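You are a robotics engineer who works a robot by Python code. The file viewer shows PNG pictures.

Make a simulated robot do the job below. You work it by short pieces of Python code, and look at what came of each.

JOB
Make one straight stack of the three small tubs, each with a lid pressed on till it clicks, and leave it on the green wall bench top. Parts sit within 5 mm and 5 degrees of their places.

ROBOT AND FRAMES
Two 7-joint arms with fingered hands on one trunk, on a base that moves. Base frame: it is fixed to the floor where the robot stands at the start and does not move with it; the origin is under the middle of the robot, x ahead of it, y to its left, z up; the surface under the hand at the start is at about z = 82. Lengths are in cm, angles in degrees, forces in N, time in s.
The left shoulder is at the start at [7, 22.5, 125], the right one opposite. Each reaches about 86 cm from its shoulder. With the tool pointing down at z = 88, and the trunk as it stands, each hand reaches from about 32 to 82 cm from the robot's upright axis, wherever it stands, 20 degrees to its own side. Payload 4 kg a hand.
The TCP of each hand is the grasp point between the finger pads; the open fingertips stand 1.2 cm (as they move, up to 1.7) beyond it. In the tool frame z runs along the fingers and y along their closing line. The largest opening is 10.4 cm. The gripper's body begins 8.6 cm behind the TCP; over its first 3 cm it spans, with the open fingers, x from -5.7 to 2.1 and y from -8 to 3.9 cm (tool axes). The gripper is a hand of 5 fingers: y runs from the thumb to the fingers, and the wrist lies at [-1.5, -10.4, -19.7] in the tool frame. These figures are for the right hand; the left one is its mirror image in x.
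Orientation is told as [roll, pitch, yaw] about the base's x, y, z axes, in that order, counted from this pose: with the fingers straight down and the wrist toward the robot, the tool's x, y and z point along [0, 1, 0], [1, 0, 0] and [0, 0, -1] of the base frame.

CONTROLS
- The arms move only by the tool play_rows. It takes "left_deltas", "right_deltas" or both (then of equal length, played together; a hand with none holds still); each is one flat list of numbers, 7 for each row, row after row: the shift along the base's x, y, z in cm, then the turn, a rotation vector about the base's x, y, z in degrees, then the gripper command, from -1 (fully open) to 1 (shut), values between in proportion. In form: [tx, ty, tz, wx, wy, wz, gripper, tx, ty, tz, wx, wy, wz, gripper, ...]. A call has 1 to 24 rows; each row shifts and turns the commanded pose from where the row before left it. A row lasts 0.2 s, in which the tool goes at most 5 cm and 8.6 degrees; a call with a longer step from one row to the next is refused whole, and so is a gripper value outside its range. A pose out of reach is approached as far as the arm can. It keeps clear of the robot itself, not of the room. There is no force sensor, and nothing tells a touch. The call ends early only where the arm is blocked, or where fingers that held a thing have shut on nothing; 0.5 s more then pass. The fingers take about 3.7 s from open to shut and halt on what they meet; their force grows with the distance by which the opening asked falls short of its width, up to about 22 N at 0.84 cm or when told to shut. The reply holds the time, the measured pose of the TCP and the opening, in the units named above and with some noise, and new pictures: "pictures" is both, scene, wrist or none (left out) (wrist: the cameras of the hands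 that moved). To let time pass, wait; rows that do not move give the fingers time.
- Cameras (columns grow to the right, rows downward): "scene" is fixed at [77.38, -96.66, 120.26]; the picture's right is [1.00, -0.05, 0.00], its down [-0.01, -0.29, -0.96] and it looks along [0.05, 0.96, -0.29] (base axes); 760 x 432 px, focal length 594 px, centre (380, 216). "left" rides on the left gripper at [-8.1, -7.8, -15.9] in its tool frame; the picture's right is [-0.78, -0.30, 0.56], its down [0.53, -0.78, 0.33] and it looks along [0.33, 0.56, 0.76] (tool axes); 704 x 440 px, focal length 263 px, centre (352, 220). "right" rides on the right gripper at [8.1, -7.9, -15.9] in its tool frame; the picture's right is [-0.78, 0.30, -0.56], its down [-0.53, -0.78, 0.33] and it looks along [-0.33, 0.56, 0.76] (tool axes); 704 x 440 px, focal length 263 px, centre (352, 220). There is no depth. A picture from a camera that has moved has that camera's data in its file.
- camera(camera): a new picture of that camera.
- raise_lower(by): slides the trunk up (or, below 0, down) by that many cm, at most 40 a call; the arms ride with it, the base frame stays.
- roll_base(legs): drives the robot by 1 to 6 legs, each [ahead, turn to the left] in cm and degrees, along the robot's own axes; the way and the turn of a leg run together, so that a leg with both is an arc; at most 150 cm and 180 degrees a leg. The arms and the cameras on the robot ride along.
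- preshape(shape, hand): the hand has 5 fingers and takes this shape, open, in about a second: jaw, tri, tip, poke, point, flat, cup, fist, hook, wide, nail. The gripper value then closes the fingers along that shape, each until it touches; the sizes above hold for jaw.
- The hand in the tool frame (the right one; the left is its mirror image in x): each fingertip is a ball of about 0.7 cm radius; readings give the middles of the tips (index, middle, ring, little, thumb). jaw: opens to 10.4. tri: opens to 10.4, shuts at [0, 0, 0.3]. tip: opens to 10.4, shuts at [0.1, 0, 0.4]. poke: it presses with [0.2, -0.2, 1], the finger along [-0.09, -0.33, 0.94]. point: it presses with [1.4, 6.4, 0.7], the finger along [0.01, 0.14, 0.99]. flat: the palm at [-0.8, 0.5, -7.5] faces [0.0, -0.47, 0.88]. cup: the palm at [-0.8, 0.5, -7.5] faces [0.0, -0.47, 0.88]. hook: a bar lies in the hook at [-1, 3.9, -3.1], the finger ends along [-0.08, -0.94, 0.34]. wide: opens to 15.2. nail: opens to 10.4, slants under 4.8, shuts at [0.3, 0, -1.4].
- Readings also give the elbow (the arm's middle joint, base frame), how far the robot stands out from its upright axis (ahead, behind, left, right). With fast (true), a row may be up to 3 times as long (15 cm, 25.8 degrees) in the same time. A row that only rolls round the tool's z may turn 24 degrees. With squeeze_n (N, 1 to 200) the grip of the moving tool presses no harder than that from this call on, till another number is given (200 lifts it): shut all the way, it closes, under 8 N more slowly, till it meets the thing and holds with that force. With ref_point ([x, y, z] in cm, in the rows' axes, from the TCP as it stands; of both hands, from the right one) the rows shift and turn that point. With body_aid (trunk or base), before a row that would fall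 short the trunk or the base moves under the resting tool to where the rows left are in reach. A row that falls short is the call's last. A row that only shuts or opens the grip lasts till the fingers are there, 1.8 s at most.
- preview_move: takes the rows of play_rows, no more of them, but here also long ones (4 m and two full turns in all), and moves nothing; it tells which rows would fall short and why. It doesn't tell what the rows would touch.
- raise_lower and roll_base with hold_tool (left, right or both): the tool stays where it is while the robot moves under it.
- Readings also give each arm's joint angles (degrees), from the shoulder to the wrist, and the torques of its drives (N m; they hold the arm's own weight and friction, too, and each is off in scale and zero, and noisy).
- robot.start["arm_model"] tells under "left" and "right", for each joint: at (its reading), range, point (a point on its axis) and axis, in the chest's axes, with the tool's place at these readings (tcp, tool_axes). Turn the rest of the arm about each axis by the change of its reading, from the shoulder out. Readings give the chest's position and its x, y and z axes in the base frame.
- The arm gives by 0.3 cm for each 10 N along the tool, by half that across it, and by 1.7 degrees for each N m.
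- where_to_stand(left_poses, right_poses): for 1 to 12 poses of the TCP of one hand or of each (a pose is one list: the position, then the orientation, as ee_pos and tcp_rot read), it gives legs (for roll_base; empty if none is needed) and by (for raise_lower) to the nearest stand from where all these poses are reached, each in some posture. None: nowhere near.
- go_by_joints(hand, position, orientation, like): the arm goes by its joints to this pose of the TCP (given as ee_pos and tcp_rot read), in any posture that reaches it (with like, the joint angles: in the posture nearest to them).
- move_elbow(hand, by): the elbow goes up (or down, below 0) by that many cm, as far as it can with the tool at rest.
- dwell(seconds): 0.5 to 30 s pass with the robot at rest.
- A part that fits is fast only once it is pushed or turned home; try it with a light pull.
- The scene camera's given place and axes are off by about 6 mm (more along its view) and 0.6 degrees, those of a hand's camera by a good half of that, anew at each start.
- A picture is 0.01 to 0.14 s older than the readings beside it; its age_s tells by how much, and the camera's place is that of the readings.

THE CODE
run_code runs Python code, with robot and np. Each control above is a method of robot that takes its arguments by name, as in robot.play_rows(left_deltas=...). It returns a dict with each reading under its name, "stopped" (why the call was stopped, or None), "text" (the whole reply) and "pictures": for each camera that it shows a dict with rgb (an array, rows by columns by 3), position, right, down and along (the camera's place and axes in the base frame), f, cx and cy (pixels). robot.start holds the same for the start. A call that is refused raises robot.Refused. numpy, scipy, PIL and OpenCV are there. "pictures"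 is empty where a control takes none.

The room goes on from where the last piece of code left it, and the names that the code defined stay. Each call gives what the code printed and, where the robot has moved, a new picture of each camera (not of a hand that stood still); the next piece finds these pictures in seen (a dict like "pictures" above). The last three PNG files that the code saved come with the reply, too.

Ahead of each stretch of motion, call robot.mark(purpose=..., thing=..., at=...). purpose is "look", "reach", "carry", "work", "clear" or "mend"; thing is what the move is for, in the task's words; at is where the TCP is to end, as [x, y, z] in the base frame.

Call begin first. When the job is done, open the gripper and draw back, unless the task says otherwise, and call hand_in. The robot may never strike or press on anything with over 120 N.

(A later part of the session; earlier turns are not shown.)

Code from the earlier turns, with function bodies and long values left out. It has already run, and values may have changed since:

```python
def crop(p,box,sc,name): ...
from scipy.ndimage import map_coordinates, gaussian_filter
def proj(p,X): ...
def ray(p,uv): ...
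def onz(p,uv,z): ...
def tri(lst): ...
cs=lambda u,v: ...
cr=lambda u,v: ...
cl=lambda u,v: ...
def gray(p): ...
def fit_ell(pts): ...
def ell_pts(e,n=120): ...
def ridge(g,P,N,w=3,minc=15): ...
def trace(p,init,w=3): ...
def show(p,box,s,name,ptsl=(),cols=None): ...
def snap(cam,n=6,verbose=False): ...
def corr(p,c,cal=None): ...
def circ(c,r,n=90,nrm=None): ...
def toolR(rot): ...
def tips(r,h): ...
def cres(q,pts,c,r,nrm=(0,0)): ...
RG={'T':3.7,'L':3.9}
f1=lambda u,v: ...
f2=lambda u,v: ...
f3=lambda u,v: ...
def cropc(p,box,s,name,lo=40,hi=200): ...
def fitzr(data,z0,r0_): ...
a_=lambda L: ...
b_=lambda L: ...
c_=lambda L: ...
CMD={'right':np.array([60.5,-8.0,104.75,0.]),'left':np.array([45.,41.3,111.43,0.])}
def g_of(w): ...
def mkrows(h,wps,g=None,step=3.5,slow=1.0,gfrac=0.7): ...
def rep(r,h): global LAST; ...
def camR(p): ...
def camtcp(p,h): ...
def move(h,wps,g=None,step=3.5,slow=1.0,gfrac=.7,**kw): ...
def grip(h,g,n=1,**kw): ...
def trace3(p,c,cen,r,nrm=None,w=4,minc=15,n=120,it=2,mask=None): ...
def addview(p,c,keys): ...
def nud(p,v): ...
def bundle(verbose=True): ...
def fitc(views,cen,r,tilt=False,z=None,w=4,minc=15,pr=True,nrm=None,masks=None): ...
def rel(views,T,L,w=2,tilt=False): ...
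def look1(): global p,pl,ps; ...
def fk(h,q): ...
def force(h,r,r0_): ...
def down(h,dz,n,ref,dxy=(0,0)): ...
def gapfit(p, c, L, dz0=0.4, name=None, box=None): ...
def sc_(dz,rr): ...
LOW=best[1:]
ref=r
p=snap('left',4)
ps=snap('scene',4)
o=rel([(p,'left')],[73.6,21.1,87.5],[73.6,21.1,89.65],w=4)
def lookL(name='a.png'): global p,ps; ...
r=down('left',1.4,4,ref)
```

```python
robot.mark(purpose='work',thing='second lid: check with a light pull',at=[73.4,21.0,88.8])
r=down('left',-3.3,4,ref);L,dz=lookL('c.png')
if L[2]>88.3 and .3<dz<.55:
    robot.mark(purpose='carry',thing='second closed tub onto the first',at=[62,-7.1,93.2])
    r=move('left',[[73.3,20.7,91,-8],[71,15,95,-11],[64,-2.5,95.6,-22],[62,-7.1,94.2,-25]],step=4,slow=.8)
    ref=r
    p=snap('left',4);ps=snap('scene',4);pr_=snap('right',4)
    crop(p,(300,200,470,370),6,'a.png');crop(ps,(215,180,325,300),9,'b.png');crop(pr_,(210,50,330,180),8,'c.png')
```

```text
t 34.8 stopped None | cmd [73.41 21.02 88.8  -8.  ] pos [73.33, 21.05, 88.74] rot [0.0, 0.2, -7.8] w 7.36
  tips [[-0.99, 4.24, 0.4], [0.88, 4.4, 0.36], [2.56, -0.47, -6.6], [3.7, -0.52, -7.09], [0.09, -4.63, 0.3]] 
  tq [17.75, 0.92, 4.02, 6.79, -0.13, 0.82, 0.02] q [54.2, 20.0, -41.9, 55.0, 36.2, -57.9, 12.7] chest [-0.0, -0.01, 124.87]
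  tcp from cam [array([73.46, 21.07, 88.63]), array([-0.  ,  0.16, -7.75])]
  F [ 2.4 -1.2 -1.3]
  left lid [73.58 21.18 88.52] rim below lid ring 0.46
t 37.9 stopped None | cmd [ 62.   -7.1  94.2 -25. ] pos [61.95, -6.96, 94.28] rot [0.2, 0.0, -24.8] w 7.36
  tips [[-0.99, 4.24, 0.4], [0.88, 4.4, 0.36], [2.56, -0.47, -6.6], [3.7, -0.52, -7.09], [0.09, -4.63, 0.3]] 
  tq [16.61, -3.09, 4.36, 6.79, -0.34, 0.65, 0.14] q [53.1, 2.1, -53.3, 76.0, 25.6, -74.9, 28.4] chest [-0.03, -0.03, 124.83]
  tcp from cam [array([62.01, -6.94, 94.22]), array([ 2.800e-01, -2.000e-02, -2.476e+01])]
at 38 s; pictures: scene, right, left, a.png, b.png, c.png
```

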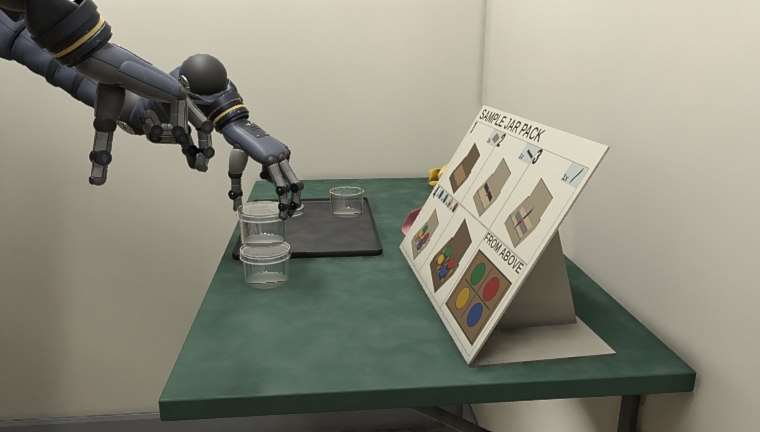

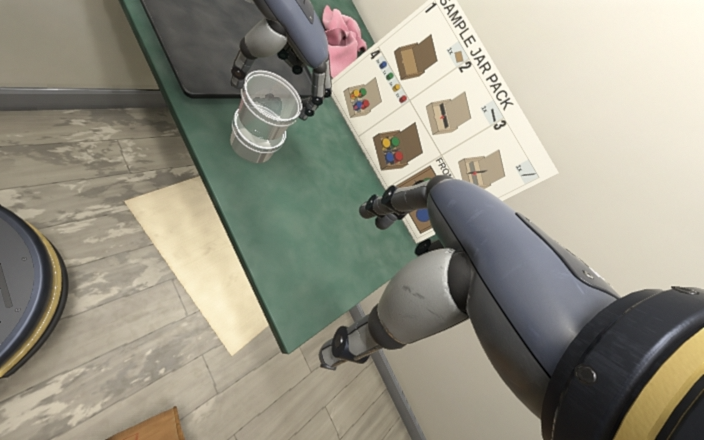

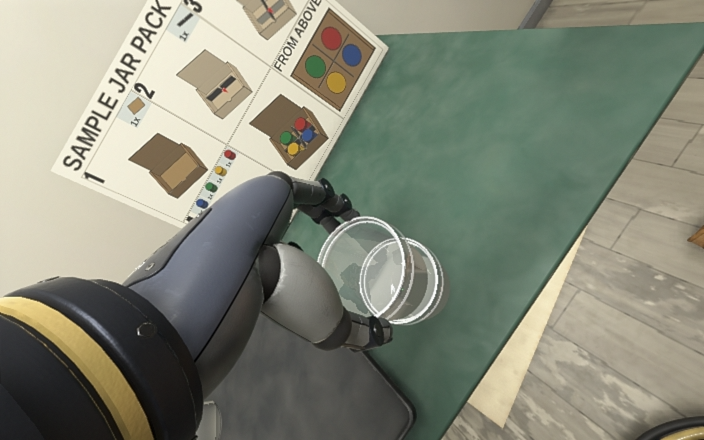

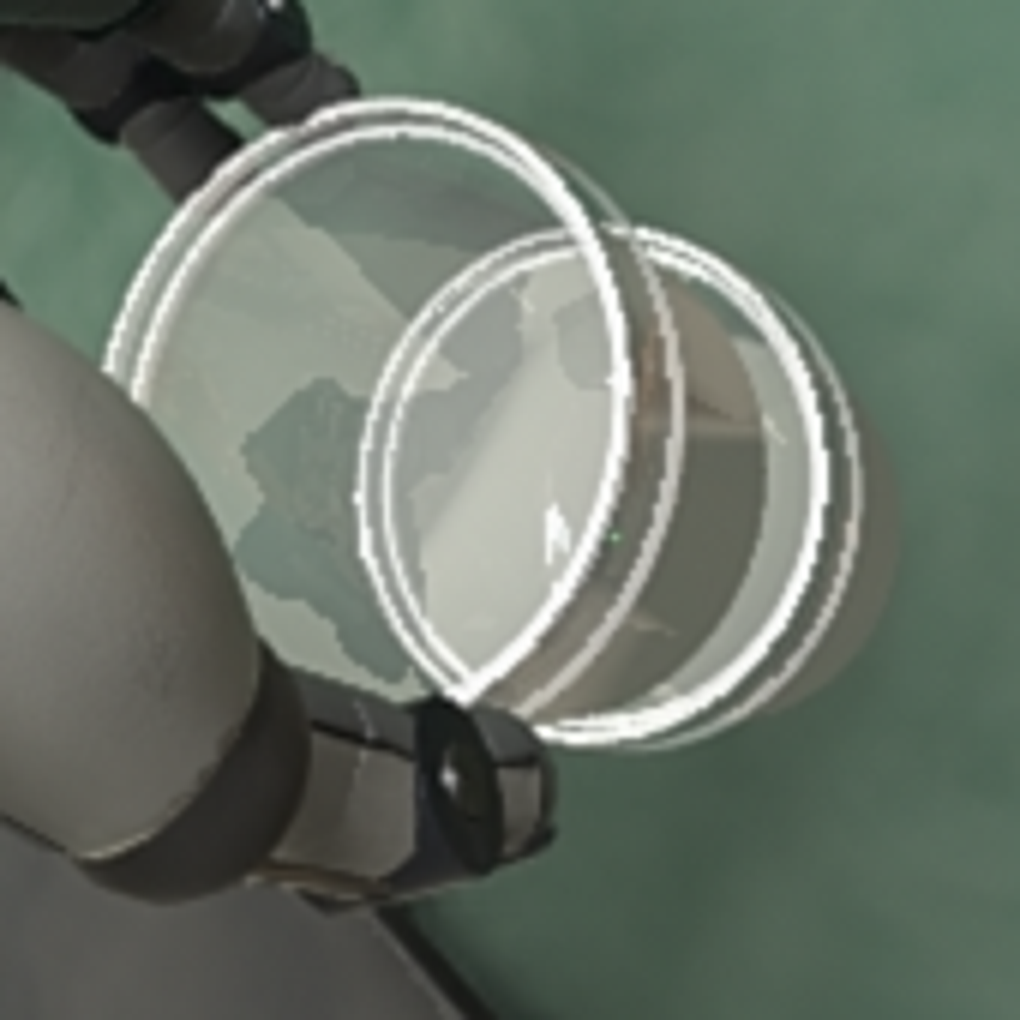

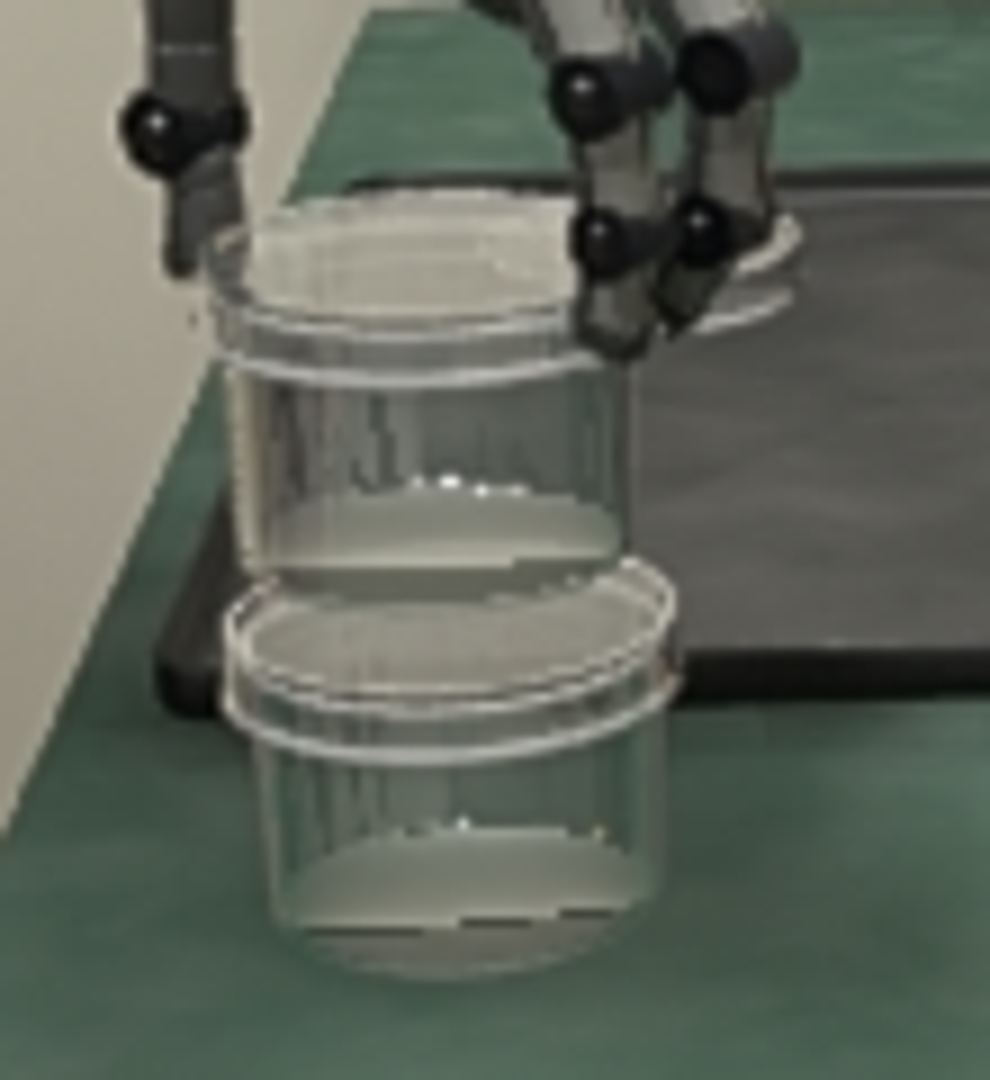

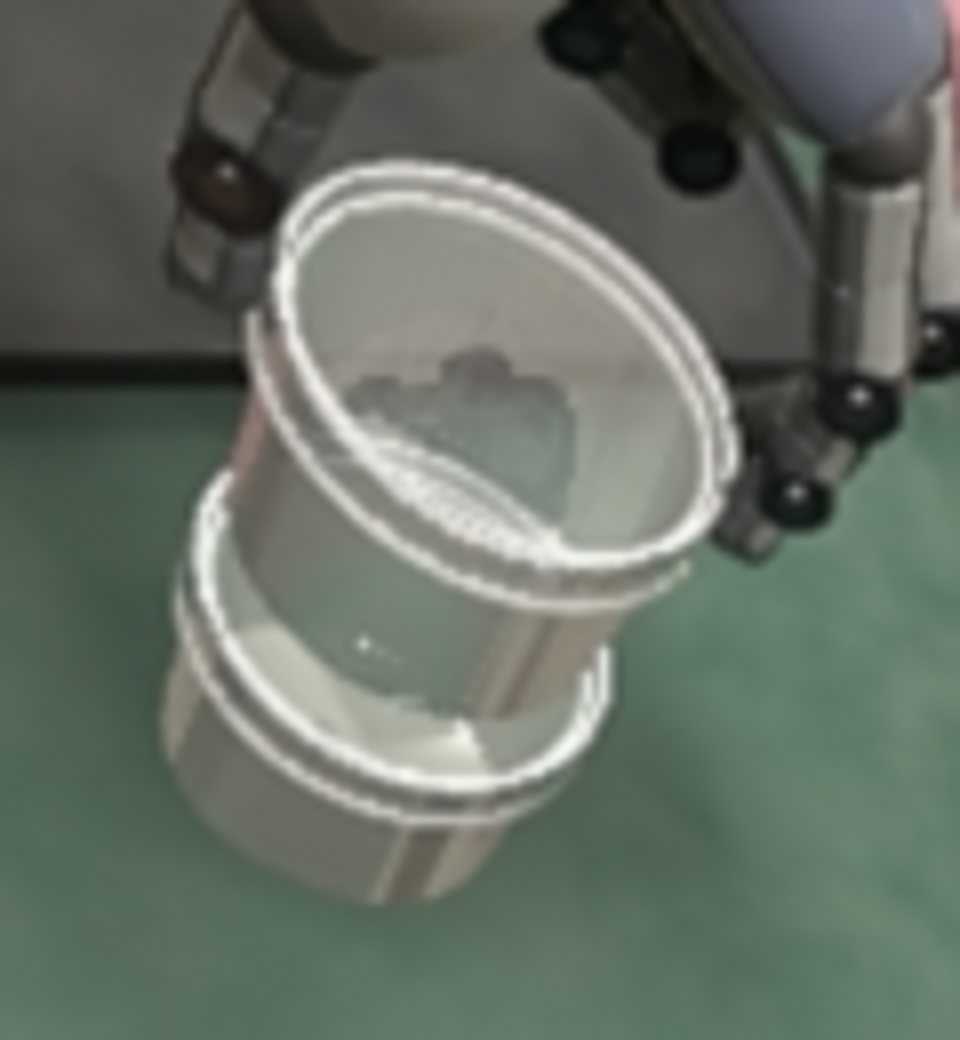

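```python
from scipy.optimize import minimize
from scipy.ndimage import spline_filter
def closedfit(views,L0,tilt=False,ns=14,spread=.35,gap=.44,fixz=False):
    G=[]
    for p,c in views:
        g=gray(p);G.append((corr(p,c),spline_filter(gaussian_filter(g,.5)-gaussian_filter(g,1.8))))
    def sco(x):
        n=np.radians(x[3:5]*10) if tilt else np.zeros(2);ax=np.array([-n[0],-n[1],1]);t=0
        c0=x[:3].copy()
        if fixz:c0[2]=L0[2]
        for q,g in G:
            for dz,rr,w in((0,RG['L'],1),(gap,RG['T'],.7),(LOW[0],LOW[1],.8)):
                P=proj(q,circ(c0-dz*ax,rr,120,n));t+=w*np.tanh(map_coordinates(g,[P[:,1],P[:,0]],order=3,prefilter=False,mode='nearest')/40).mean()
        return -t
    rng=np.random.default_rng(0);best=None;k=5 if tilt else 3
    for i in range(ns):
        x=np.r_[L0,0,0][:k].astype(float);x[:3]+=rng.normal(size=3)*spread*(i>0)
        s=minimize(sco,x,method='Nelder-Mead',options=dict(initial_simplex=np.vstack([x,x+.1*np.eye(k)]),xatol=.003,fatol=1e-5))
        if best is None or s.fun<best.fun:best=s
    x=best.x.copy()
    if fixz:x[2]=L0[2]
    print('  ',[c for p,c in views],np.round(x[:3],2),'slope',np.round(x[3:]*10,1),'score',round(-best.fun,2));return x
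for v in((p,'left'),(pr_,'right')):
    a=closedfit([v],[62.15,-7.05,87.7]);b=closedfit([v],[62.15,-6.95,94.1]);bt=closedfit([v],b,True,ns=3,spread=.1);at=closedfit([v],a,True,ns=3,spread=.1);print('d',np.round(b-a,2),np.round(bt-at,2))
a=closedfit([(ps,'scene')],[62.1,-7.05,87.7],fixz=True);b=closedfit([(ps,'scene')],[62.1,-7.05,94.1],fixz=True)
```

```text
['left'] [62.21 -7.07 87.63] slope [] score 1.46
   ['left'] [62.15 -6.88 94.19] slope [] score 1.07
   ['left'] [62.15 -6.88 94.19] slope [ 0.  -0.3] score 1.07
   ['left'] [62.22 -7.06 87.57] slope [ 0.7 -0.1] score 1.47
d [-0.06  0.19  6.56] [-0.08  0.18  6.62 -0.07 -0.03]
   ['right'] [62.07 -7.11 87.69] slope [] score 1.11
   ['right'] [62.04 -6.83 94.21] slope [] score 1.42
   ['right'] [62.05 -6.83 94.2 ] slope [-0.2  0.2] score 1.42
   ['right'] [62.1  -7.08 87.65] slope [-0.2  0.5] score 1.11
d [-0.03  0.27  6.52] [-0.05  0.25  6.55 -0.   -0.02]
   ['scene'] [62.06 -7.16 87.7 ] slope [] score 0.85
   ['scene'] [61.9  -6.29 94.1 ] slope [] score 0.36
at 38 s; pictures: none, as the robot has not moved
```

```python
r=move('left',[[62.05,-7.31,93.6,-25],[62.05,-7.31,92.95,-25]],step=.45,slow=.35);print(force('left',r,ref))
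p=snap('left',4);ps=snap('scene',4);pr_=snap('right',4)
for v in((p,'left'),(pr_,'right')):
    a=closedfit([v],[62.15,-7.05,87.7]);b=closedfit([v],[62.15,-7.05,93.1]);print('d',np.round(b-a,2))
crop(ps,(215,180,325,300),9,'b.png');crop(pr_,(210,50,330,180),8,'c.png')
```

```text
t 39.0 stopped None | cmd [ 62.05  -7.31  92.95 -25.  ] pos [61.99, -7.2, 92.93] rot [0.1, -0.1, -24.9] w 7.31
  tips [[-0.99, 4.24, 0.4], [0.88, 4.4, 0.36], [2.56, -0.47, -6.6], [3.7, -0.52, -7.09], [0.09, -4.63, 0.3]] 
  tq [14.48, -1.9, 3.89, 6.43, -0.42, 0.36, 0.1] q [52.2, 1.7, -53.7, 74.6, 24.9, -73.0, 28.4] chest [-0.14, -0.11, 124.92]
  tcp from cam [array([62.01, -7.26, 92.98]), array([  0.19,  -0.13, -24.85])]
[-1.89460669  1.68930941 -2.04840942]
   ['left'] [62.17 -7.04 87.62] slope [] score 1.31
   ['left'] [62.13 -7.21 93.  ] slope [] score 1.06
d [-0.04 -0.17  5.38]
   ['right'] [62.09 -7.1  87.74] slope [] score 1.24
   ['right'] [62.01 -7.26 93.12] slope [] score 1.47
d [-0.09 -0.17  5.38]
at 39 s; pictures: scene, left, b.png, c.png
```

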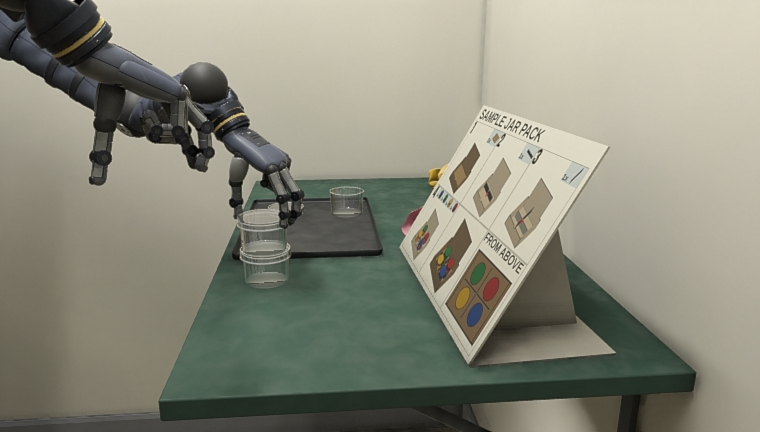

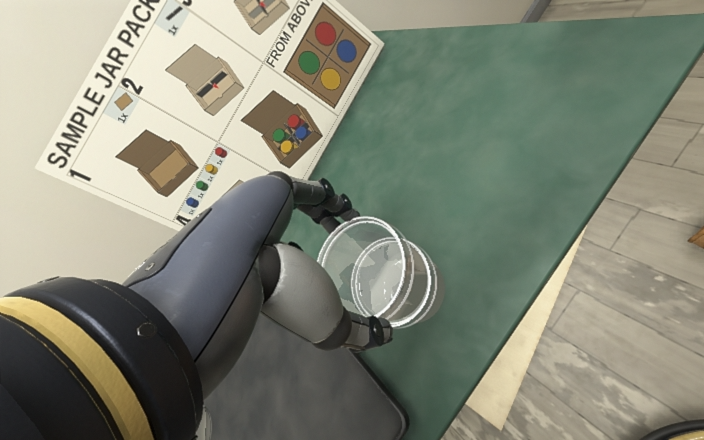

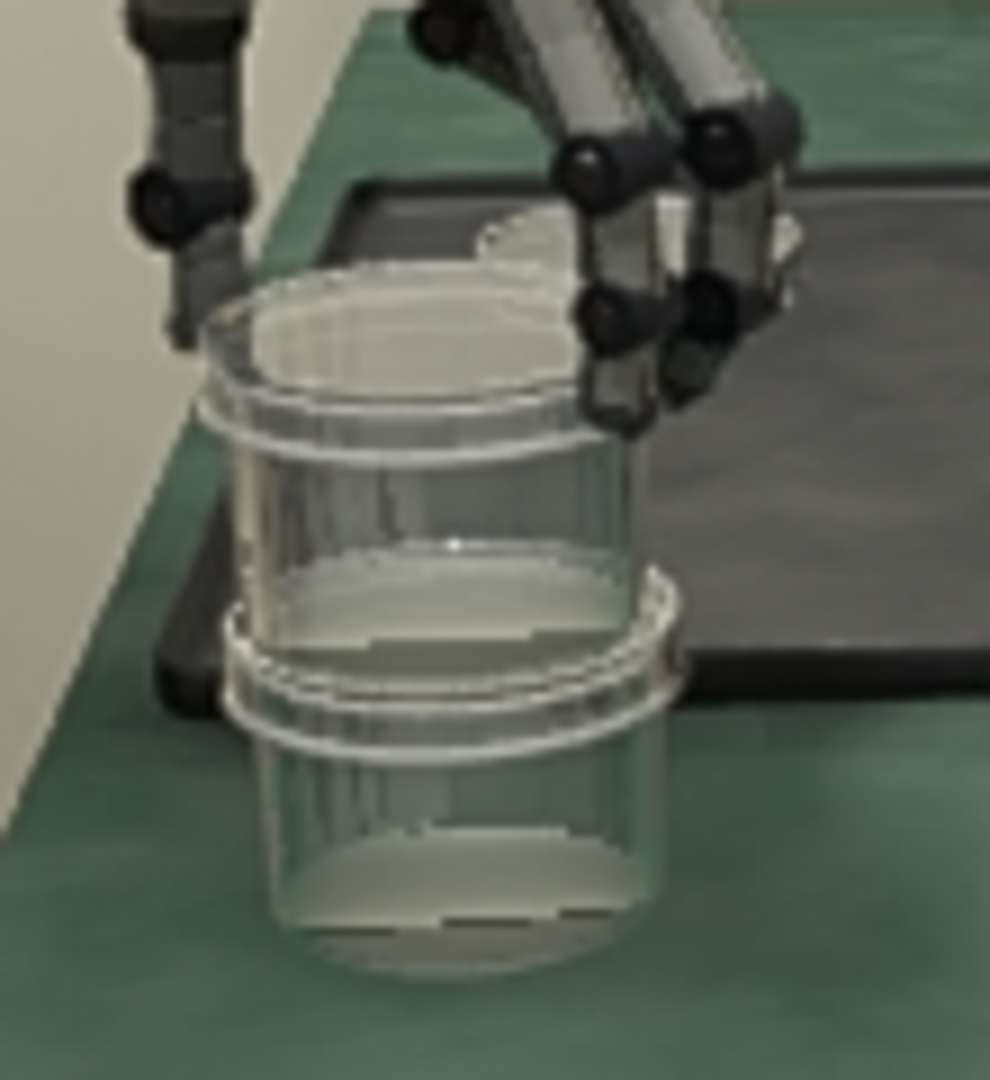

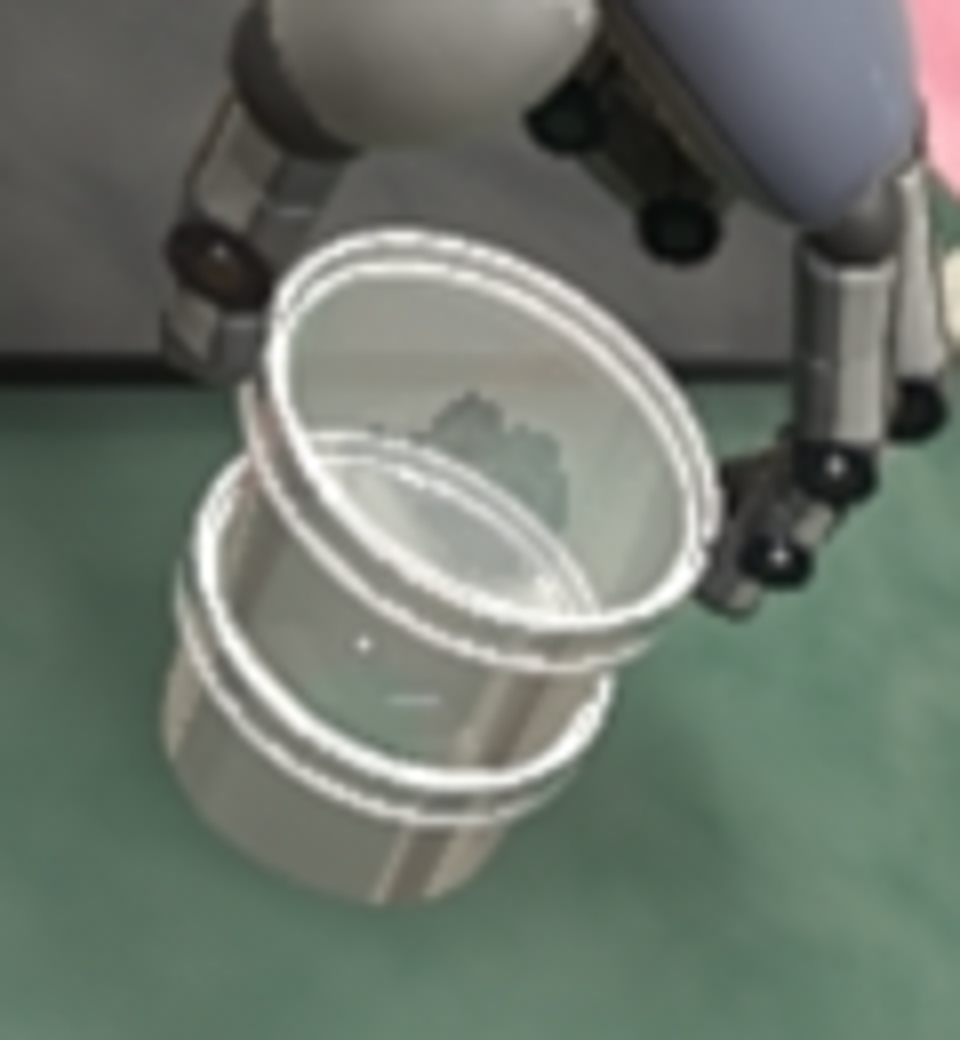

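```python
robot.mark(purpose='clear',thing='second closed tub',at=[62.05,-7.2,96.5])
r=grip('left',g_of(9.6))
if r['left_width']>9.1:
    robot.mark(purpose='reach',thing='third lid',at=[60.95,30.95,83.9])
    r=move('left',[[62.05,-7.25,95.5,-25],[61.9,-3,97.5,-22],[61.1,24,93,-3],[60.95,30.95,87,0]],step=4.5,slow=.9)
    p=snap('left',4);pr_=snap('right',4)
    fitc([(p,'left')],[61.1,31,83.6],RG['L'],w=5,minc=40)
    a=closedfit([(pr_,'right')],[62.15,-7.05,87.7]);b=closedfit([(pr_,'right')],[62.15,-7.05,93.1]);print('d',np.round(b-a,2))
    crop(pr_,(210,50,330,180),8,'c.png')
```

```text
t 40.5 stopped None | cmd [ 62.05  -7.31  92.95 -25.  ] pos [61.98, -7.28, 92.88] rot [0.2, 0.0, -24.8] w 9.44
  tips [[-0.93, 5.52, 0.43], [0.91, 5.43, 0.38], [2.52, -0.72, -5.84], [3.71, -0.87, -6.44], [0.02, -5.51, 0.31]] 
  tq [16.45, -3.29, 4.5, 7.07, -0.32, 0.61, 0.12] q [52.1, 1.7, -53.7, 74.6, 24.9, -73.0, 28.3] chest [-0.11, -0.1, 124.92]
  tcp from cam [array([62.07, -7.16, 92.93]), array([  0.16,  -0.  , -24.65])]
t 43.8 stopped None | cmd [60.95 30.95 87.    0.  ] pos [60.96, 31.04, 86.89] rot [-0.2, 0.1, 0.0] w 9.44
  tips [[-0.93, 5.52, 0.43], [0.91, 5.43, 0.38], [2.6, -0.71, -5.51], [3.64, -0.84, -6.18], [0.02, -5.51, 0.31]] 
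  tq [12.33, 5.51, 5.61, 6.52, -0.4, 0.56, 0.14] q [31.7, 42.0, -33.7, 89.4, 34.7, -63.0, 26.9] chest [-0.02, -0.04, 125.03]
  tcp from cam [array([61.23, 30.94, 86.95]), array([-0.28,  0.11, -0.18])]
  c [61.27 30.96 83.61] slope deg [ 0. -0.] n [96] rms 0.14
   ['right'] [62.08 -7.05 87.68] slope [] score 1.14
   ['right'] [61.91 -7.28 93.17] slope [] score 1.43
d [-0.17 -0.23  5.49]
at 44 s; pictures: scene, left, c.png
```

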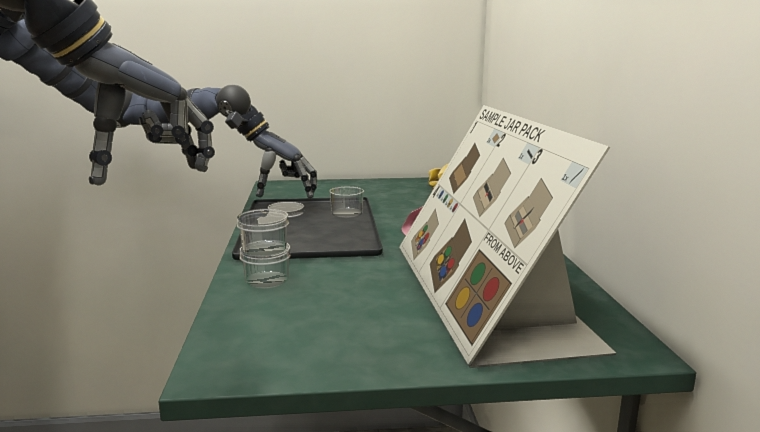

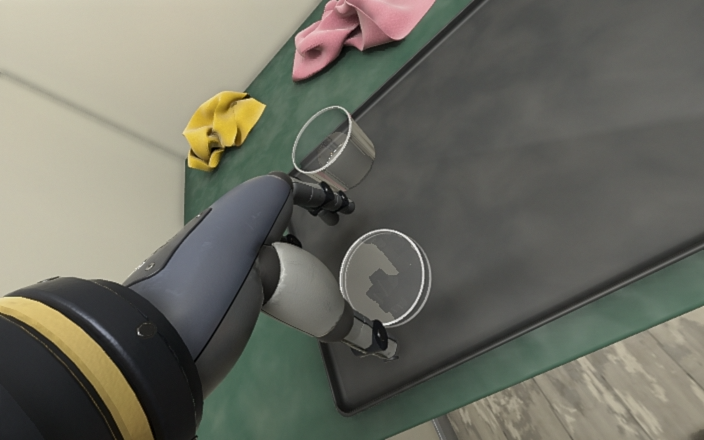

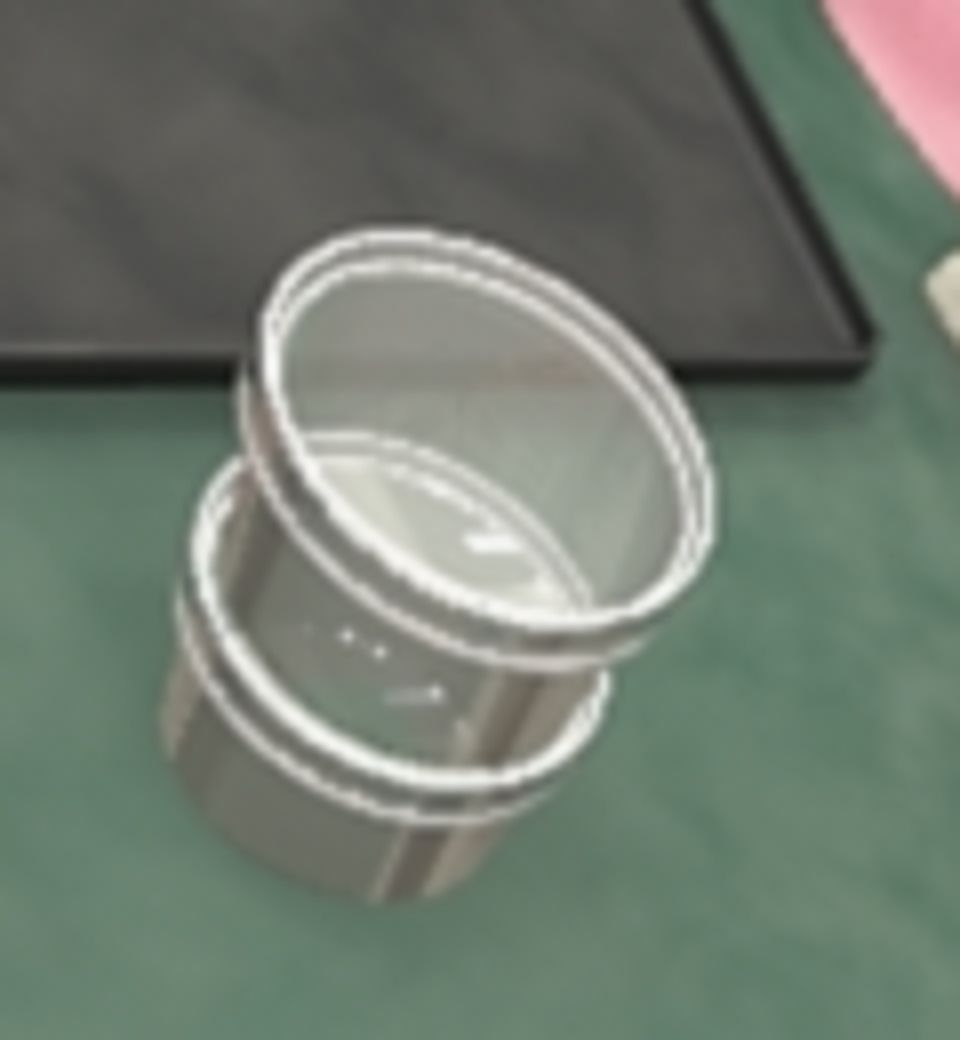

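```python
r=move('left',[[60.93,30.95,83.9,0]],step=2,slow=.6)
r=grip('left',1,squeeze_n=15)
p=snap('left',4);fitc([(p,'left')],[61.2,31,83.6],RG['L'],True,minc=30)
if 7.1<r['left_width']<7.9:
    robot.mark(purpose='carry',thing='third lid',at=[74.6,29.65,88.1])
    r=move('left',[[61.05,30.94,87.5,0],[63.2,30.75,90.6,0],[70.7,30.0,91.2,0],[74.6,29.63,89.9,0]],step=3,slow=.7)
    ref=r
    p=snap('left',4);ps=snap('scene',4)
    o=rel([(p,'left')],[74.8,29.7,87.55],[74.8,29.7,89.65],w=4)
    show(p,(290,190,450,370),6,'a.png',o[0]);crop(ps,(300,150,390,235),11,'b.png')
```

```text
t 45.0 stopped None | cmd [60.93 30.95 83.9   0.  ] pos [60.78, 30.96, 83.81] rot [-0.2, 0.0, -0.1] w 9.44
  tips [[-0.93, 5.52, 0.43], [0.91, 5.43, 0.38], [2.6, -0.71, -5.51], [3.64, -0.84, -6.18], [0.02, -5.51, 0.31]] 
  tq [11.98, 6.53, 5.9, 6.73, -0.34, 0.71, 0.15] q [29.7, 40.6, -34.3, 86.3, 32.9, -59.0, 26.6] chest [-0.01, -0.04, 125.03]
  tcp from cam [array([61.08, 30.87, 83.8 ]), array([-0.25,  0.13, -0.12])]
t 46.5 stopped None | cmd [60.93 30.95 83.9   0.  ] pos [60.78, 30.99, 83.84] rot [-0.1, 0.0, 0.0] w 7.49
  tips [[-0.87, 4.46, 0.41], [0.93, 4.44, 0.35], [2.48, -0.62, -5.96], [3.65, -0.72, -6.57], [-0.03, -4.53, 0.36]] 
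  tq [12.39, 6.14, 5.38, 5.99, -0.31, 0.6, 0.1] q [29.7, 40.7, -34.3, 86.4, 32.9, -59.0, 26.6] chest [-0.02, -0.04, 125.03]
  tcp from cam [array([61.07, 30.9 , 83.83]), array([-0.23,  0.1 , -0.09])]
  c [61.17 30.99 83.61] slope deg [-0.4 -0.6] n [76] rms 0.17
t 49.0 stopped None | cmd [74.6  29.63 89.9   0.  ] pos [74.34, 29.56, 89.77] rot [-0.2, 0.1, -0.1] w 7.48
  tips [[-0.95, 4.3, 0.4], [0.93, 4.44, 0.35], [2.51, -0.5, -6.52], [3.72, -0.63, -7.13], [-0.02, -4.4, 0.28]] 
  tq [17.5, 3.2, 3.48, 7.0, -0.22, 0.81, 0.12] q [55.7, 24.2, -37.6, 50.3, 37.1, -57.4, 11.2] chest [-0.02, -0.04, 124.99]
  tcp from cam [array([74.46, 29.52, 89.79]), array([-0.26,  0.03, -0.13])]
left tub [74.71 29.74 87.52] 77 lid [74.64 30.02 89.16] 69 d [-0.07  0.28  1.64] [-0. -0.]
at 49 s; pictures: scene, left, a.png, b.png
```

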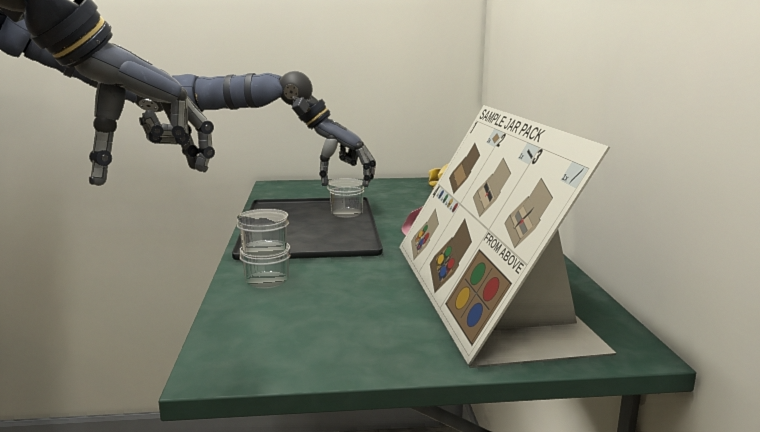

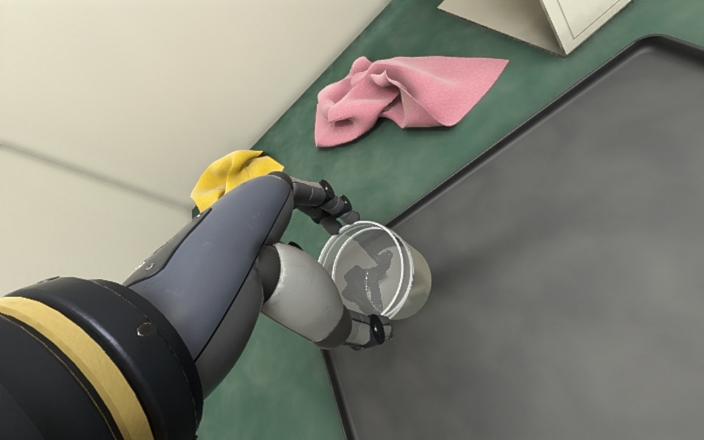

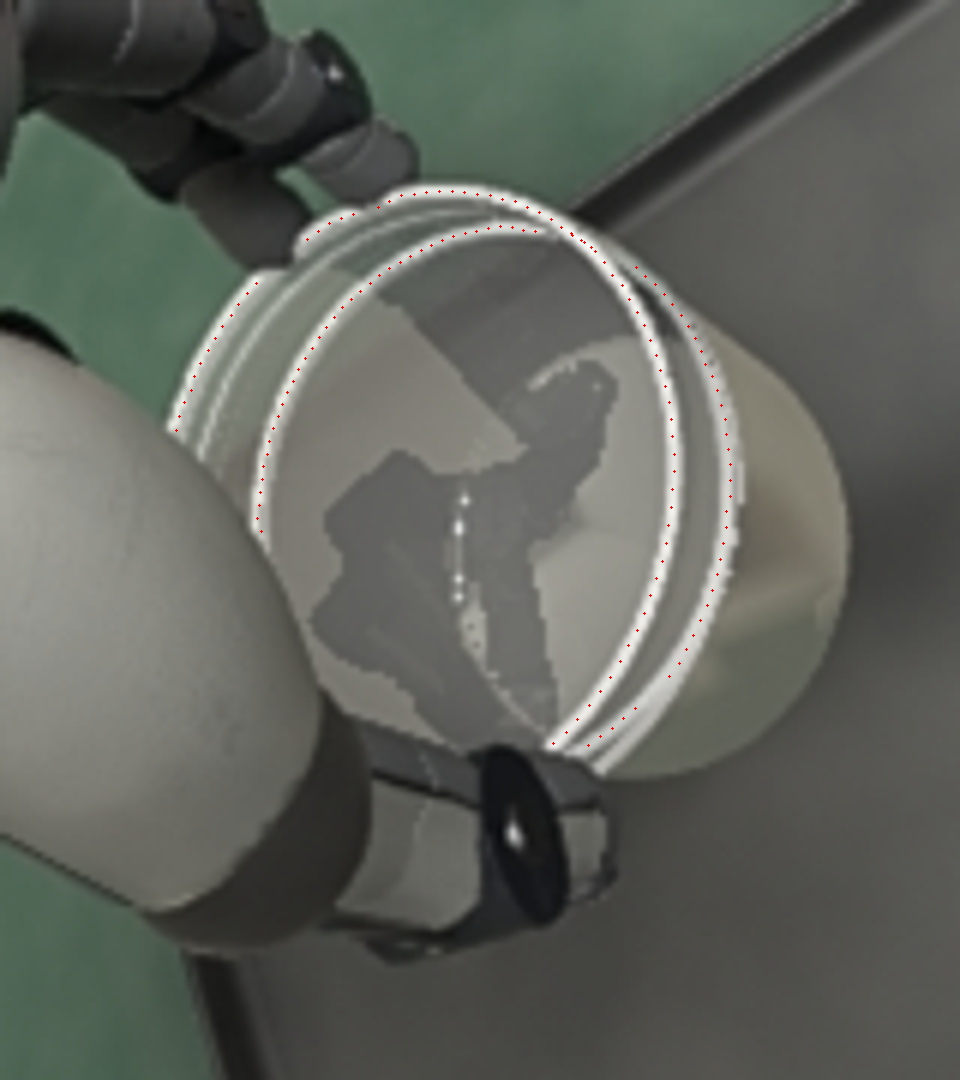

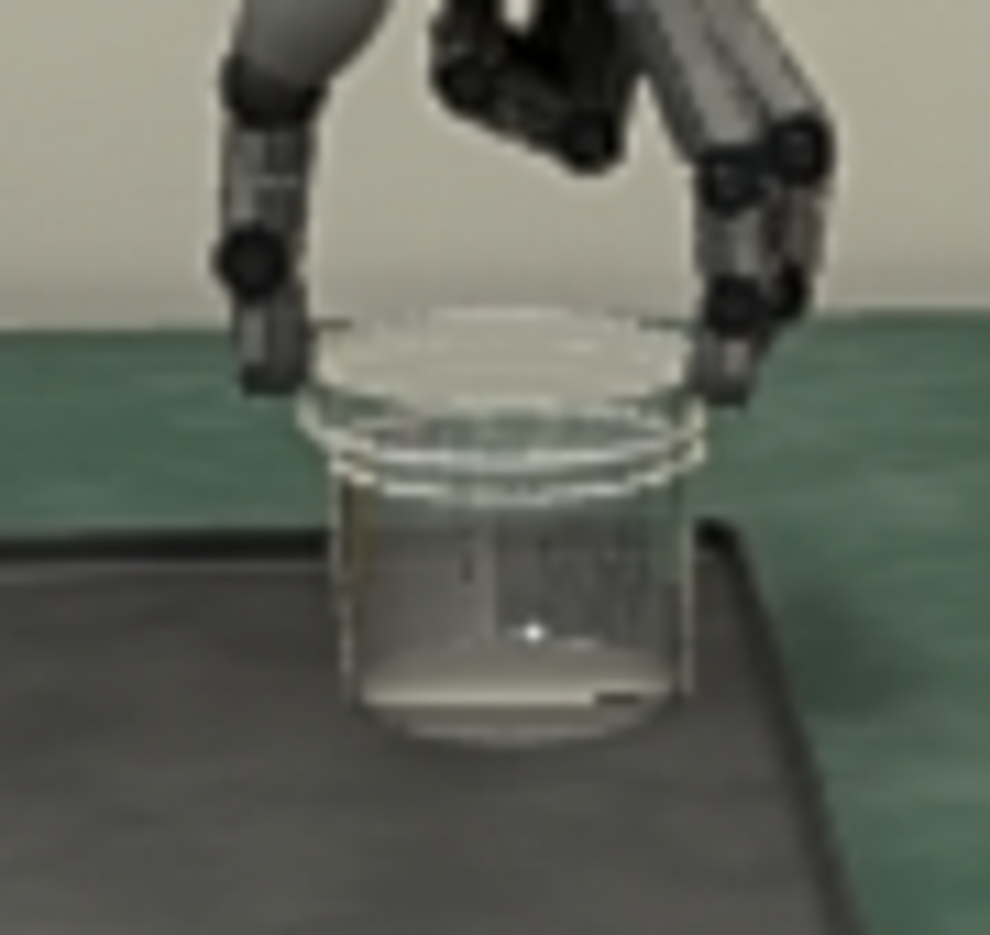

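```python
c,n,_=fitc([(p,'left')],[74.64,30.02,89.16],RG['L'],True,minc=30,w=2)
def multifit(views,rings,x0,ns=6,spread=.1):
    G=[]
    for p_,c in views:
        g=gray(p_);G.append((corr(p_,c),spline_filter(gaussian_filter(g,.5)-gaussian_filter(g,1.8))))
    def sco(x):
        return -sum(w*np.tanh(map_coordinates(g,proj(q,P)[:,::-1].T,order=3,prefilter=False,mode='nearest')/40).mean() for q,g in G for P,w in rings(x))
    rng=np.random.default_rng(1);res=[]
    for i in range(ns):
        x=np.array(x0,float)+rng.normal(size=len(x0))*spread*(i>0)
        for j in range(2):
            s=minimize(sco,x,method='Nelder-Mead',options=dict(initial_simplex=np.vstack([x,x+.08*np.eye(len(x))]),xatol=.002,fatol=1e-6));x=s.x
        res.append((s.fun,s.x))
    res.sort(key=lambda a:a[0]);print([(round(-f,3),np.round(x,2)) for f,x in res[:2]]);return res[0][1]
def lidr(x):
    n=np.radians(x[3:5]*10);ax=np.array([-n[0],-n[1],1])
    return [(circ(x[:3],RG['L'],120,n),1),(circ(x[:3]-LOW[0]*ax,LOW[1],120,n),.7)]
x=multifit([(p,'left')],lidr,np.r_[c,np.degrees(n)/10])
t=multifit([(p,'left')],lambda x:[(circ(x,RG['T'],120),1)],[74.71,29.74,87.52])
ts=multifit([(ps,'scene')],lambda x:[(circ([x[0],29.7,x[1]],RG['T'],120),1)],[74.55,87.6])
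ls=multifit([(ps,'scene')],lambda x:lidr(np.array([x[0],29.7,x[1],x[2],x[3]]))[1:],[74.4,89.4,0,0])
show(p,(290,190,450,370),6,'a.png',[proj(corr(p,'left'),P) for P,w in lidr(x)]+[proj(corr(p,'left'),circ(t,RG['T']))],[(255,0,0),(0,200,0),(0,0,255)])
cropc(snap('scene',8),(315,170,380,220),16,'b.png',40,210)
```

```text
c [74.51 29.94 89.42] slope deg [-1.2 -0.7] n [68] rms 0.16
[(np.float64(0.646), array([ 7.453e+01,  2.996e+01,  8.940e+01, -4.000e-02,  9.000e-02])), (np.float64(0.646), array([ 7.453e+01,  2.996e+01,  8.940e+01, -4.000e-02,  9.000e-02]))]
[(np.float64(0.505), array([74.69, 29.75, 87.59])), (np.float64(0.505), array([74.69, 29.75, 87.59]))]
[(np.float64(0.421), array([74.64, 87.61])), (np.float64(0.421), array([74.64, 87.61]))]
[(np.float64(0.237), array([74.39, 89.43, -0.1 , -0.13])), (np.float64(0.237), array([74.39, 89.43, -0.1 , -0.13]))]
at 49 s; pictures: a.png, b.png
```

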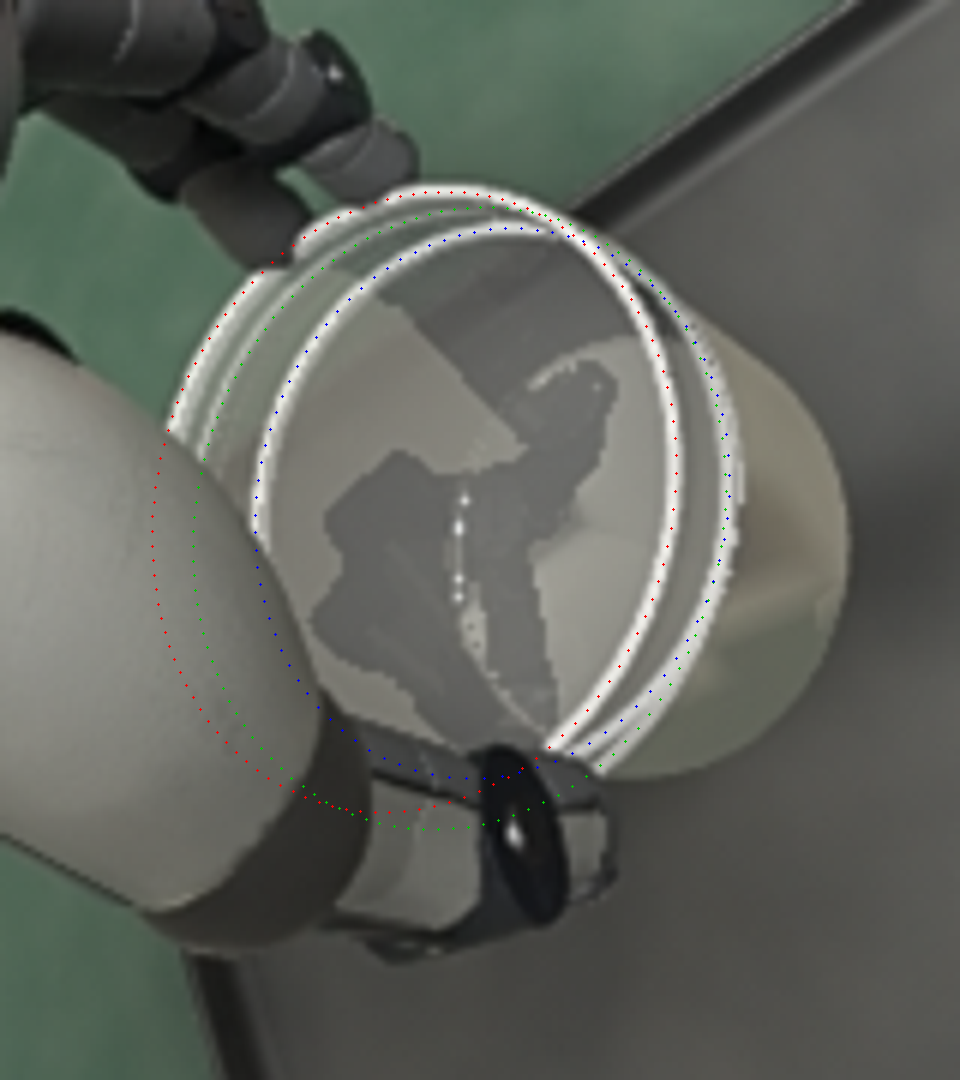

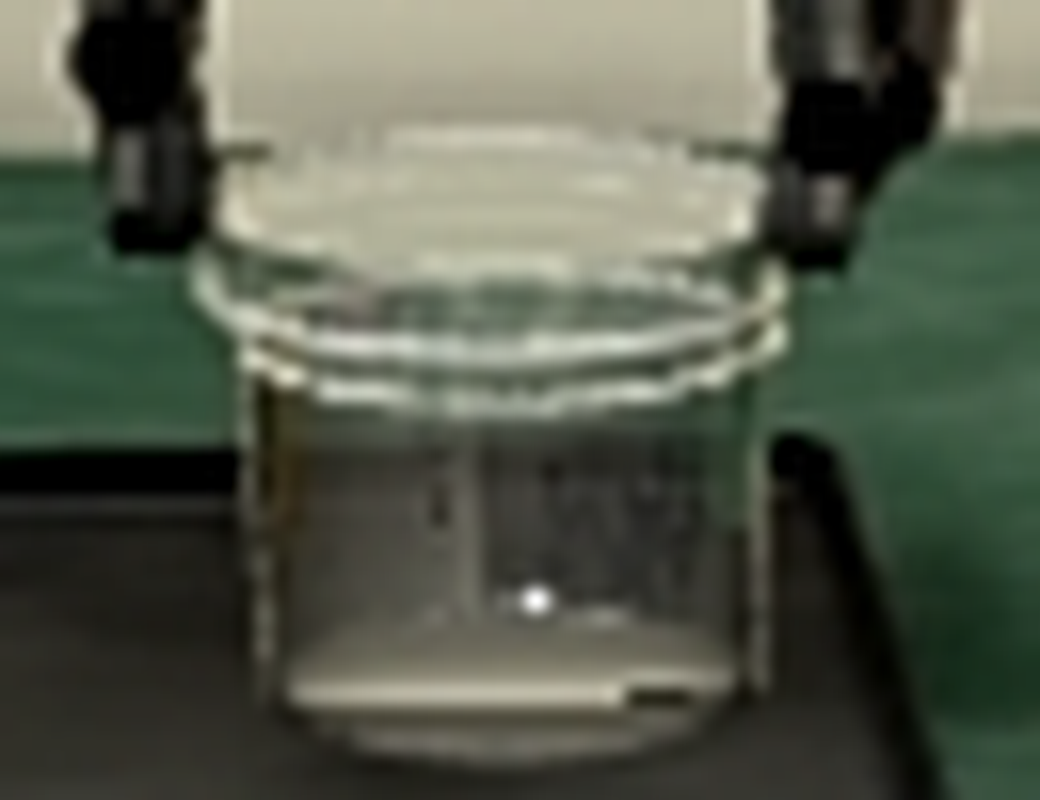

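```python
rows=[.12,-.12,-.12,0,0,0,1, .06,-.06,-.2,0,0,0,1, 0,0,-.3,0,0,0,1, 0,0,-.4,0,0,0,1, 0,0,-.4,0,0,0,1]
r=robot.play_rows(left_deltas=rows,pictures='wrist');CMD['left'][:3]+=np.reshape(rows,(-1,7))[:,:3].sum(0);rep(r,'left');print(force('left',r,ref))
p=snap('left',4);ps=snap('scene',4)
gapfit(p,'left',[74.7,29.75,88.0],name='a.png',box=(300,200,445,350));cropc(ps,(315,170,380,220),16,'b.png',40,210)
```

```text
t 50.4 stopped None | cmd [74.78 29.45 88.48  0.  ] pos [74.69, 29.32, 88.96] rot [-0.2, 0.1, -0.1] w 7.43
  tips [[-0.92, 4.29, 0.49], [0.93, 4.44, 0.35], [2.51, -0.5, -6.52], [3.72, -0.63, -7.13], [0.1, -4.33, 0.26]] 
  tq [13.11, 2.23, 2.2, 4.2, -0.03, 0.25, -0.03] q [56.2, 22.9, -37.7, 47.0, 37.1, -55.6, 10.0] chest [-0.04, -0.12, 124.95]
  tcp from cam [array([75.03, 29.26, 89.08]), array([-0.3 ,  0.12, -0.19])]
[ 3.14637388 -0.30308768 -8.5564318 ]
  left lid [75.2  30.01 86.87] rim below lid ring -0.1
at 50 s; pictures: scene, left, a.png, b.png
```

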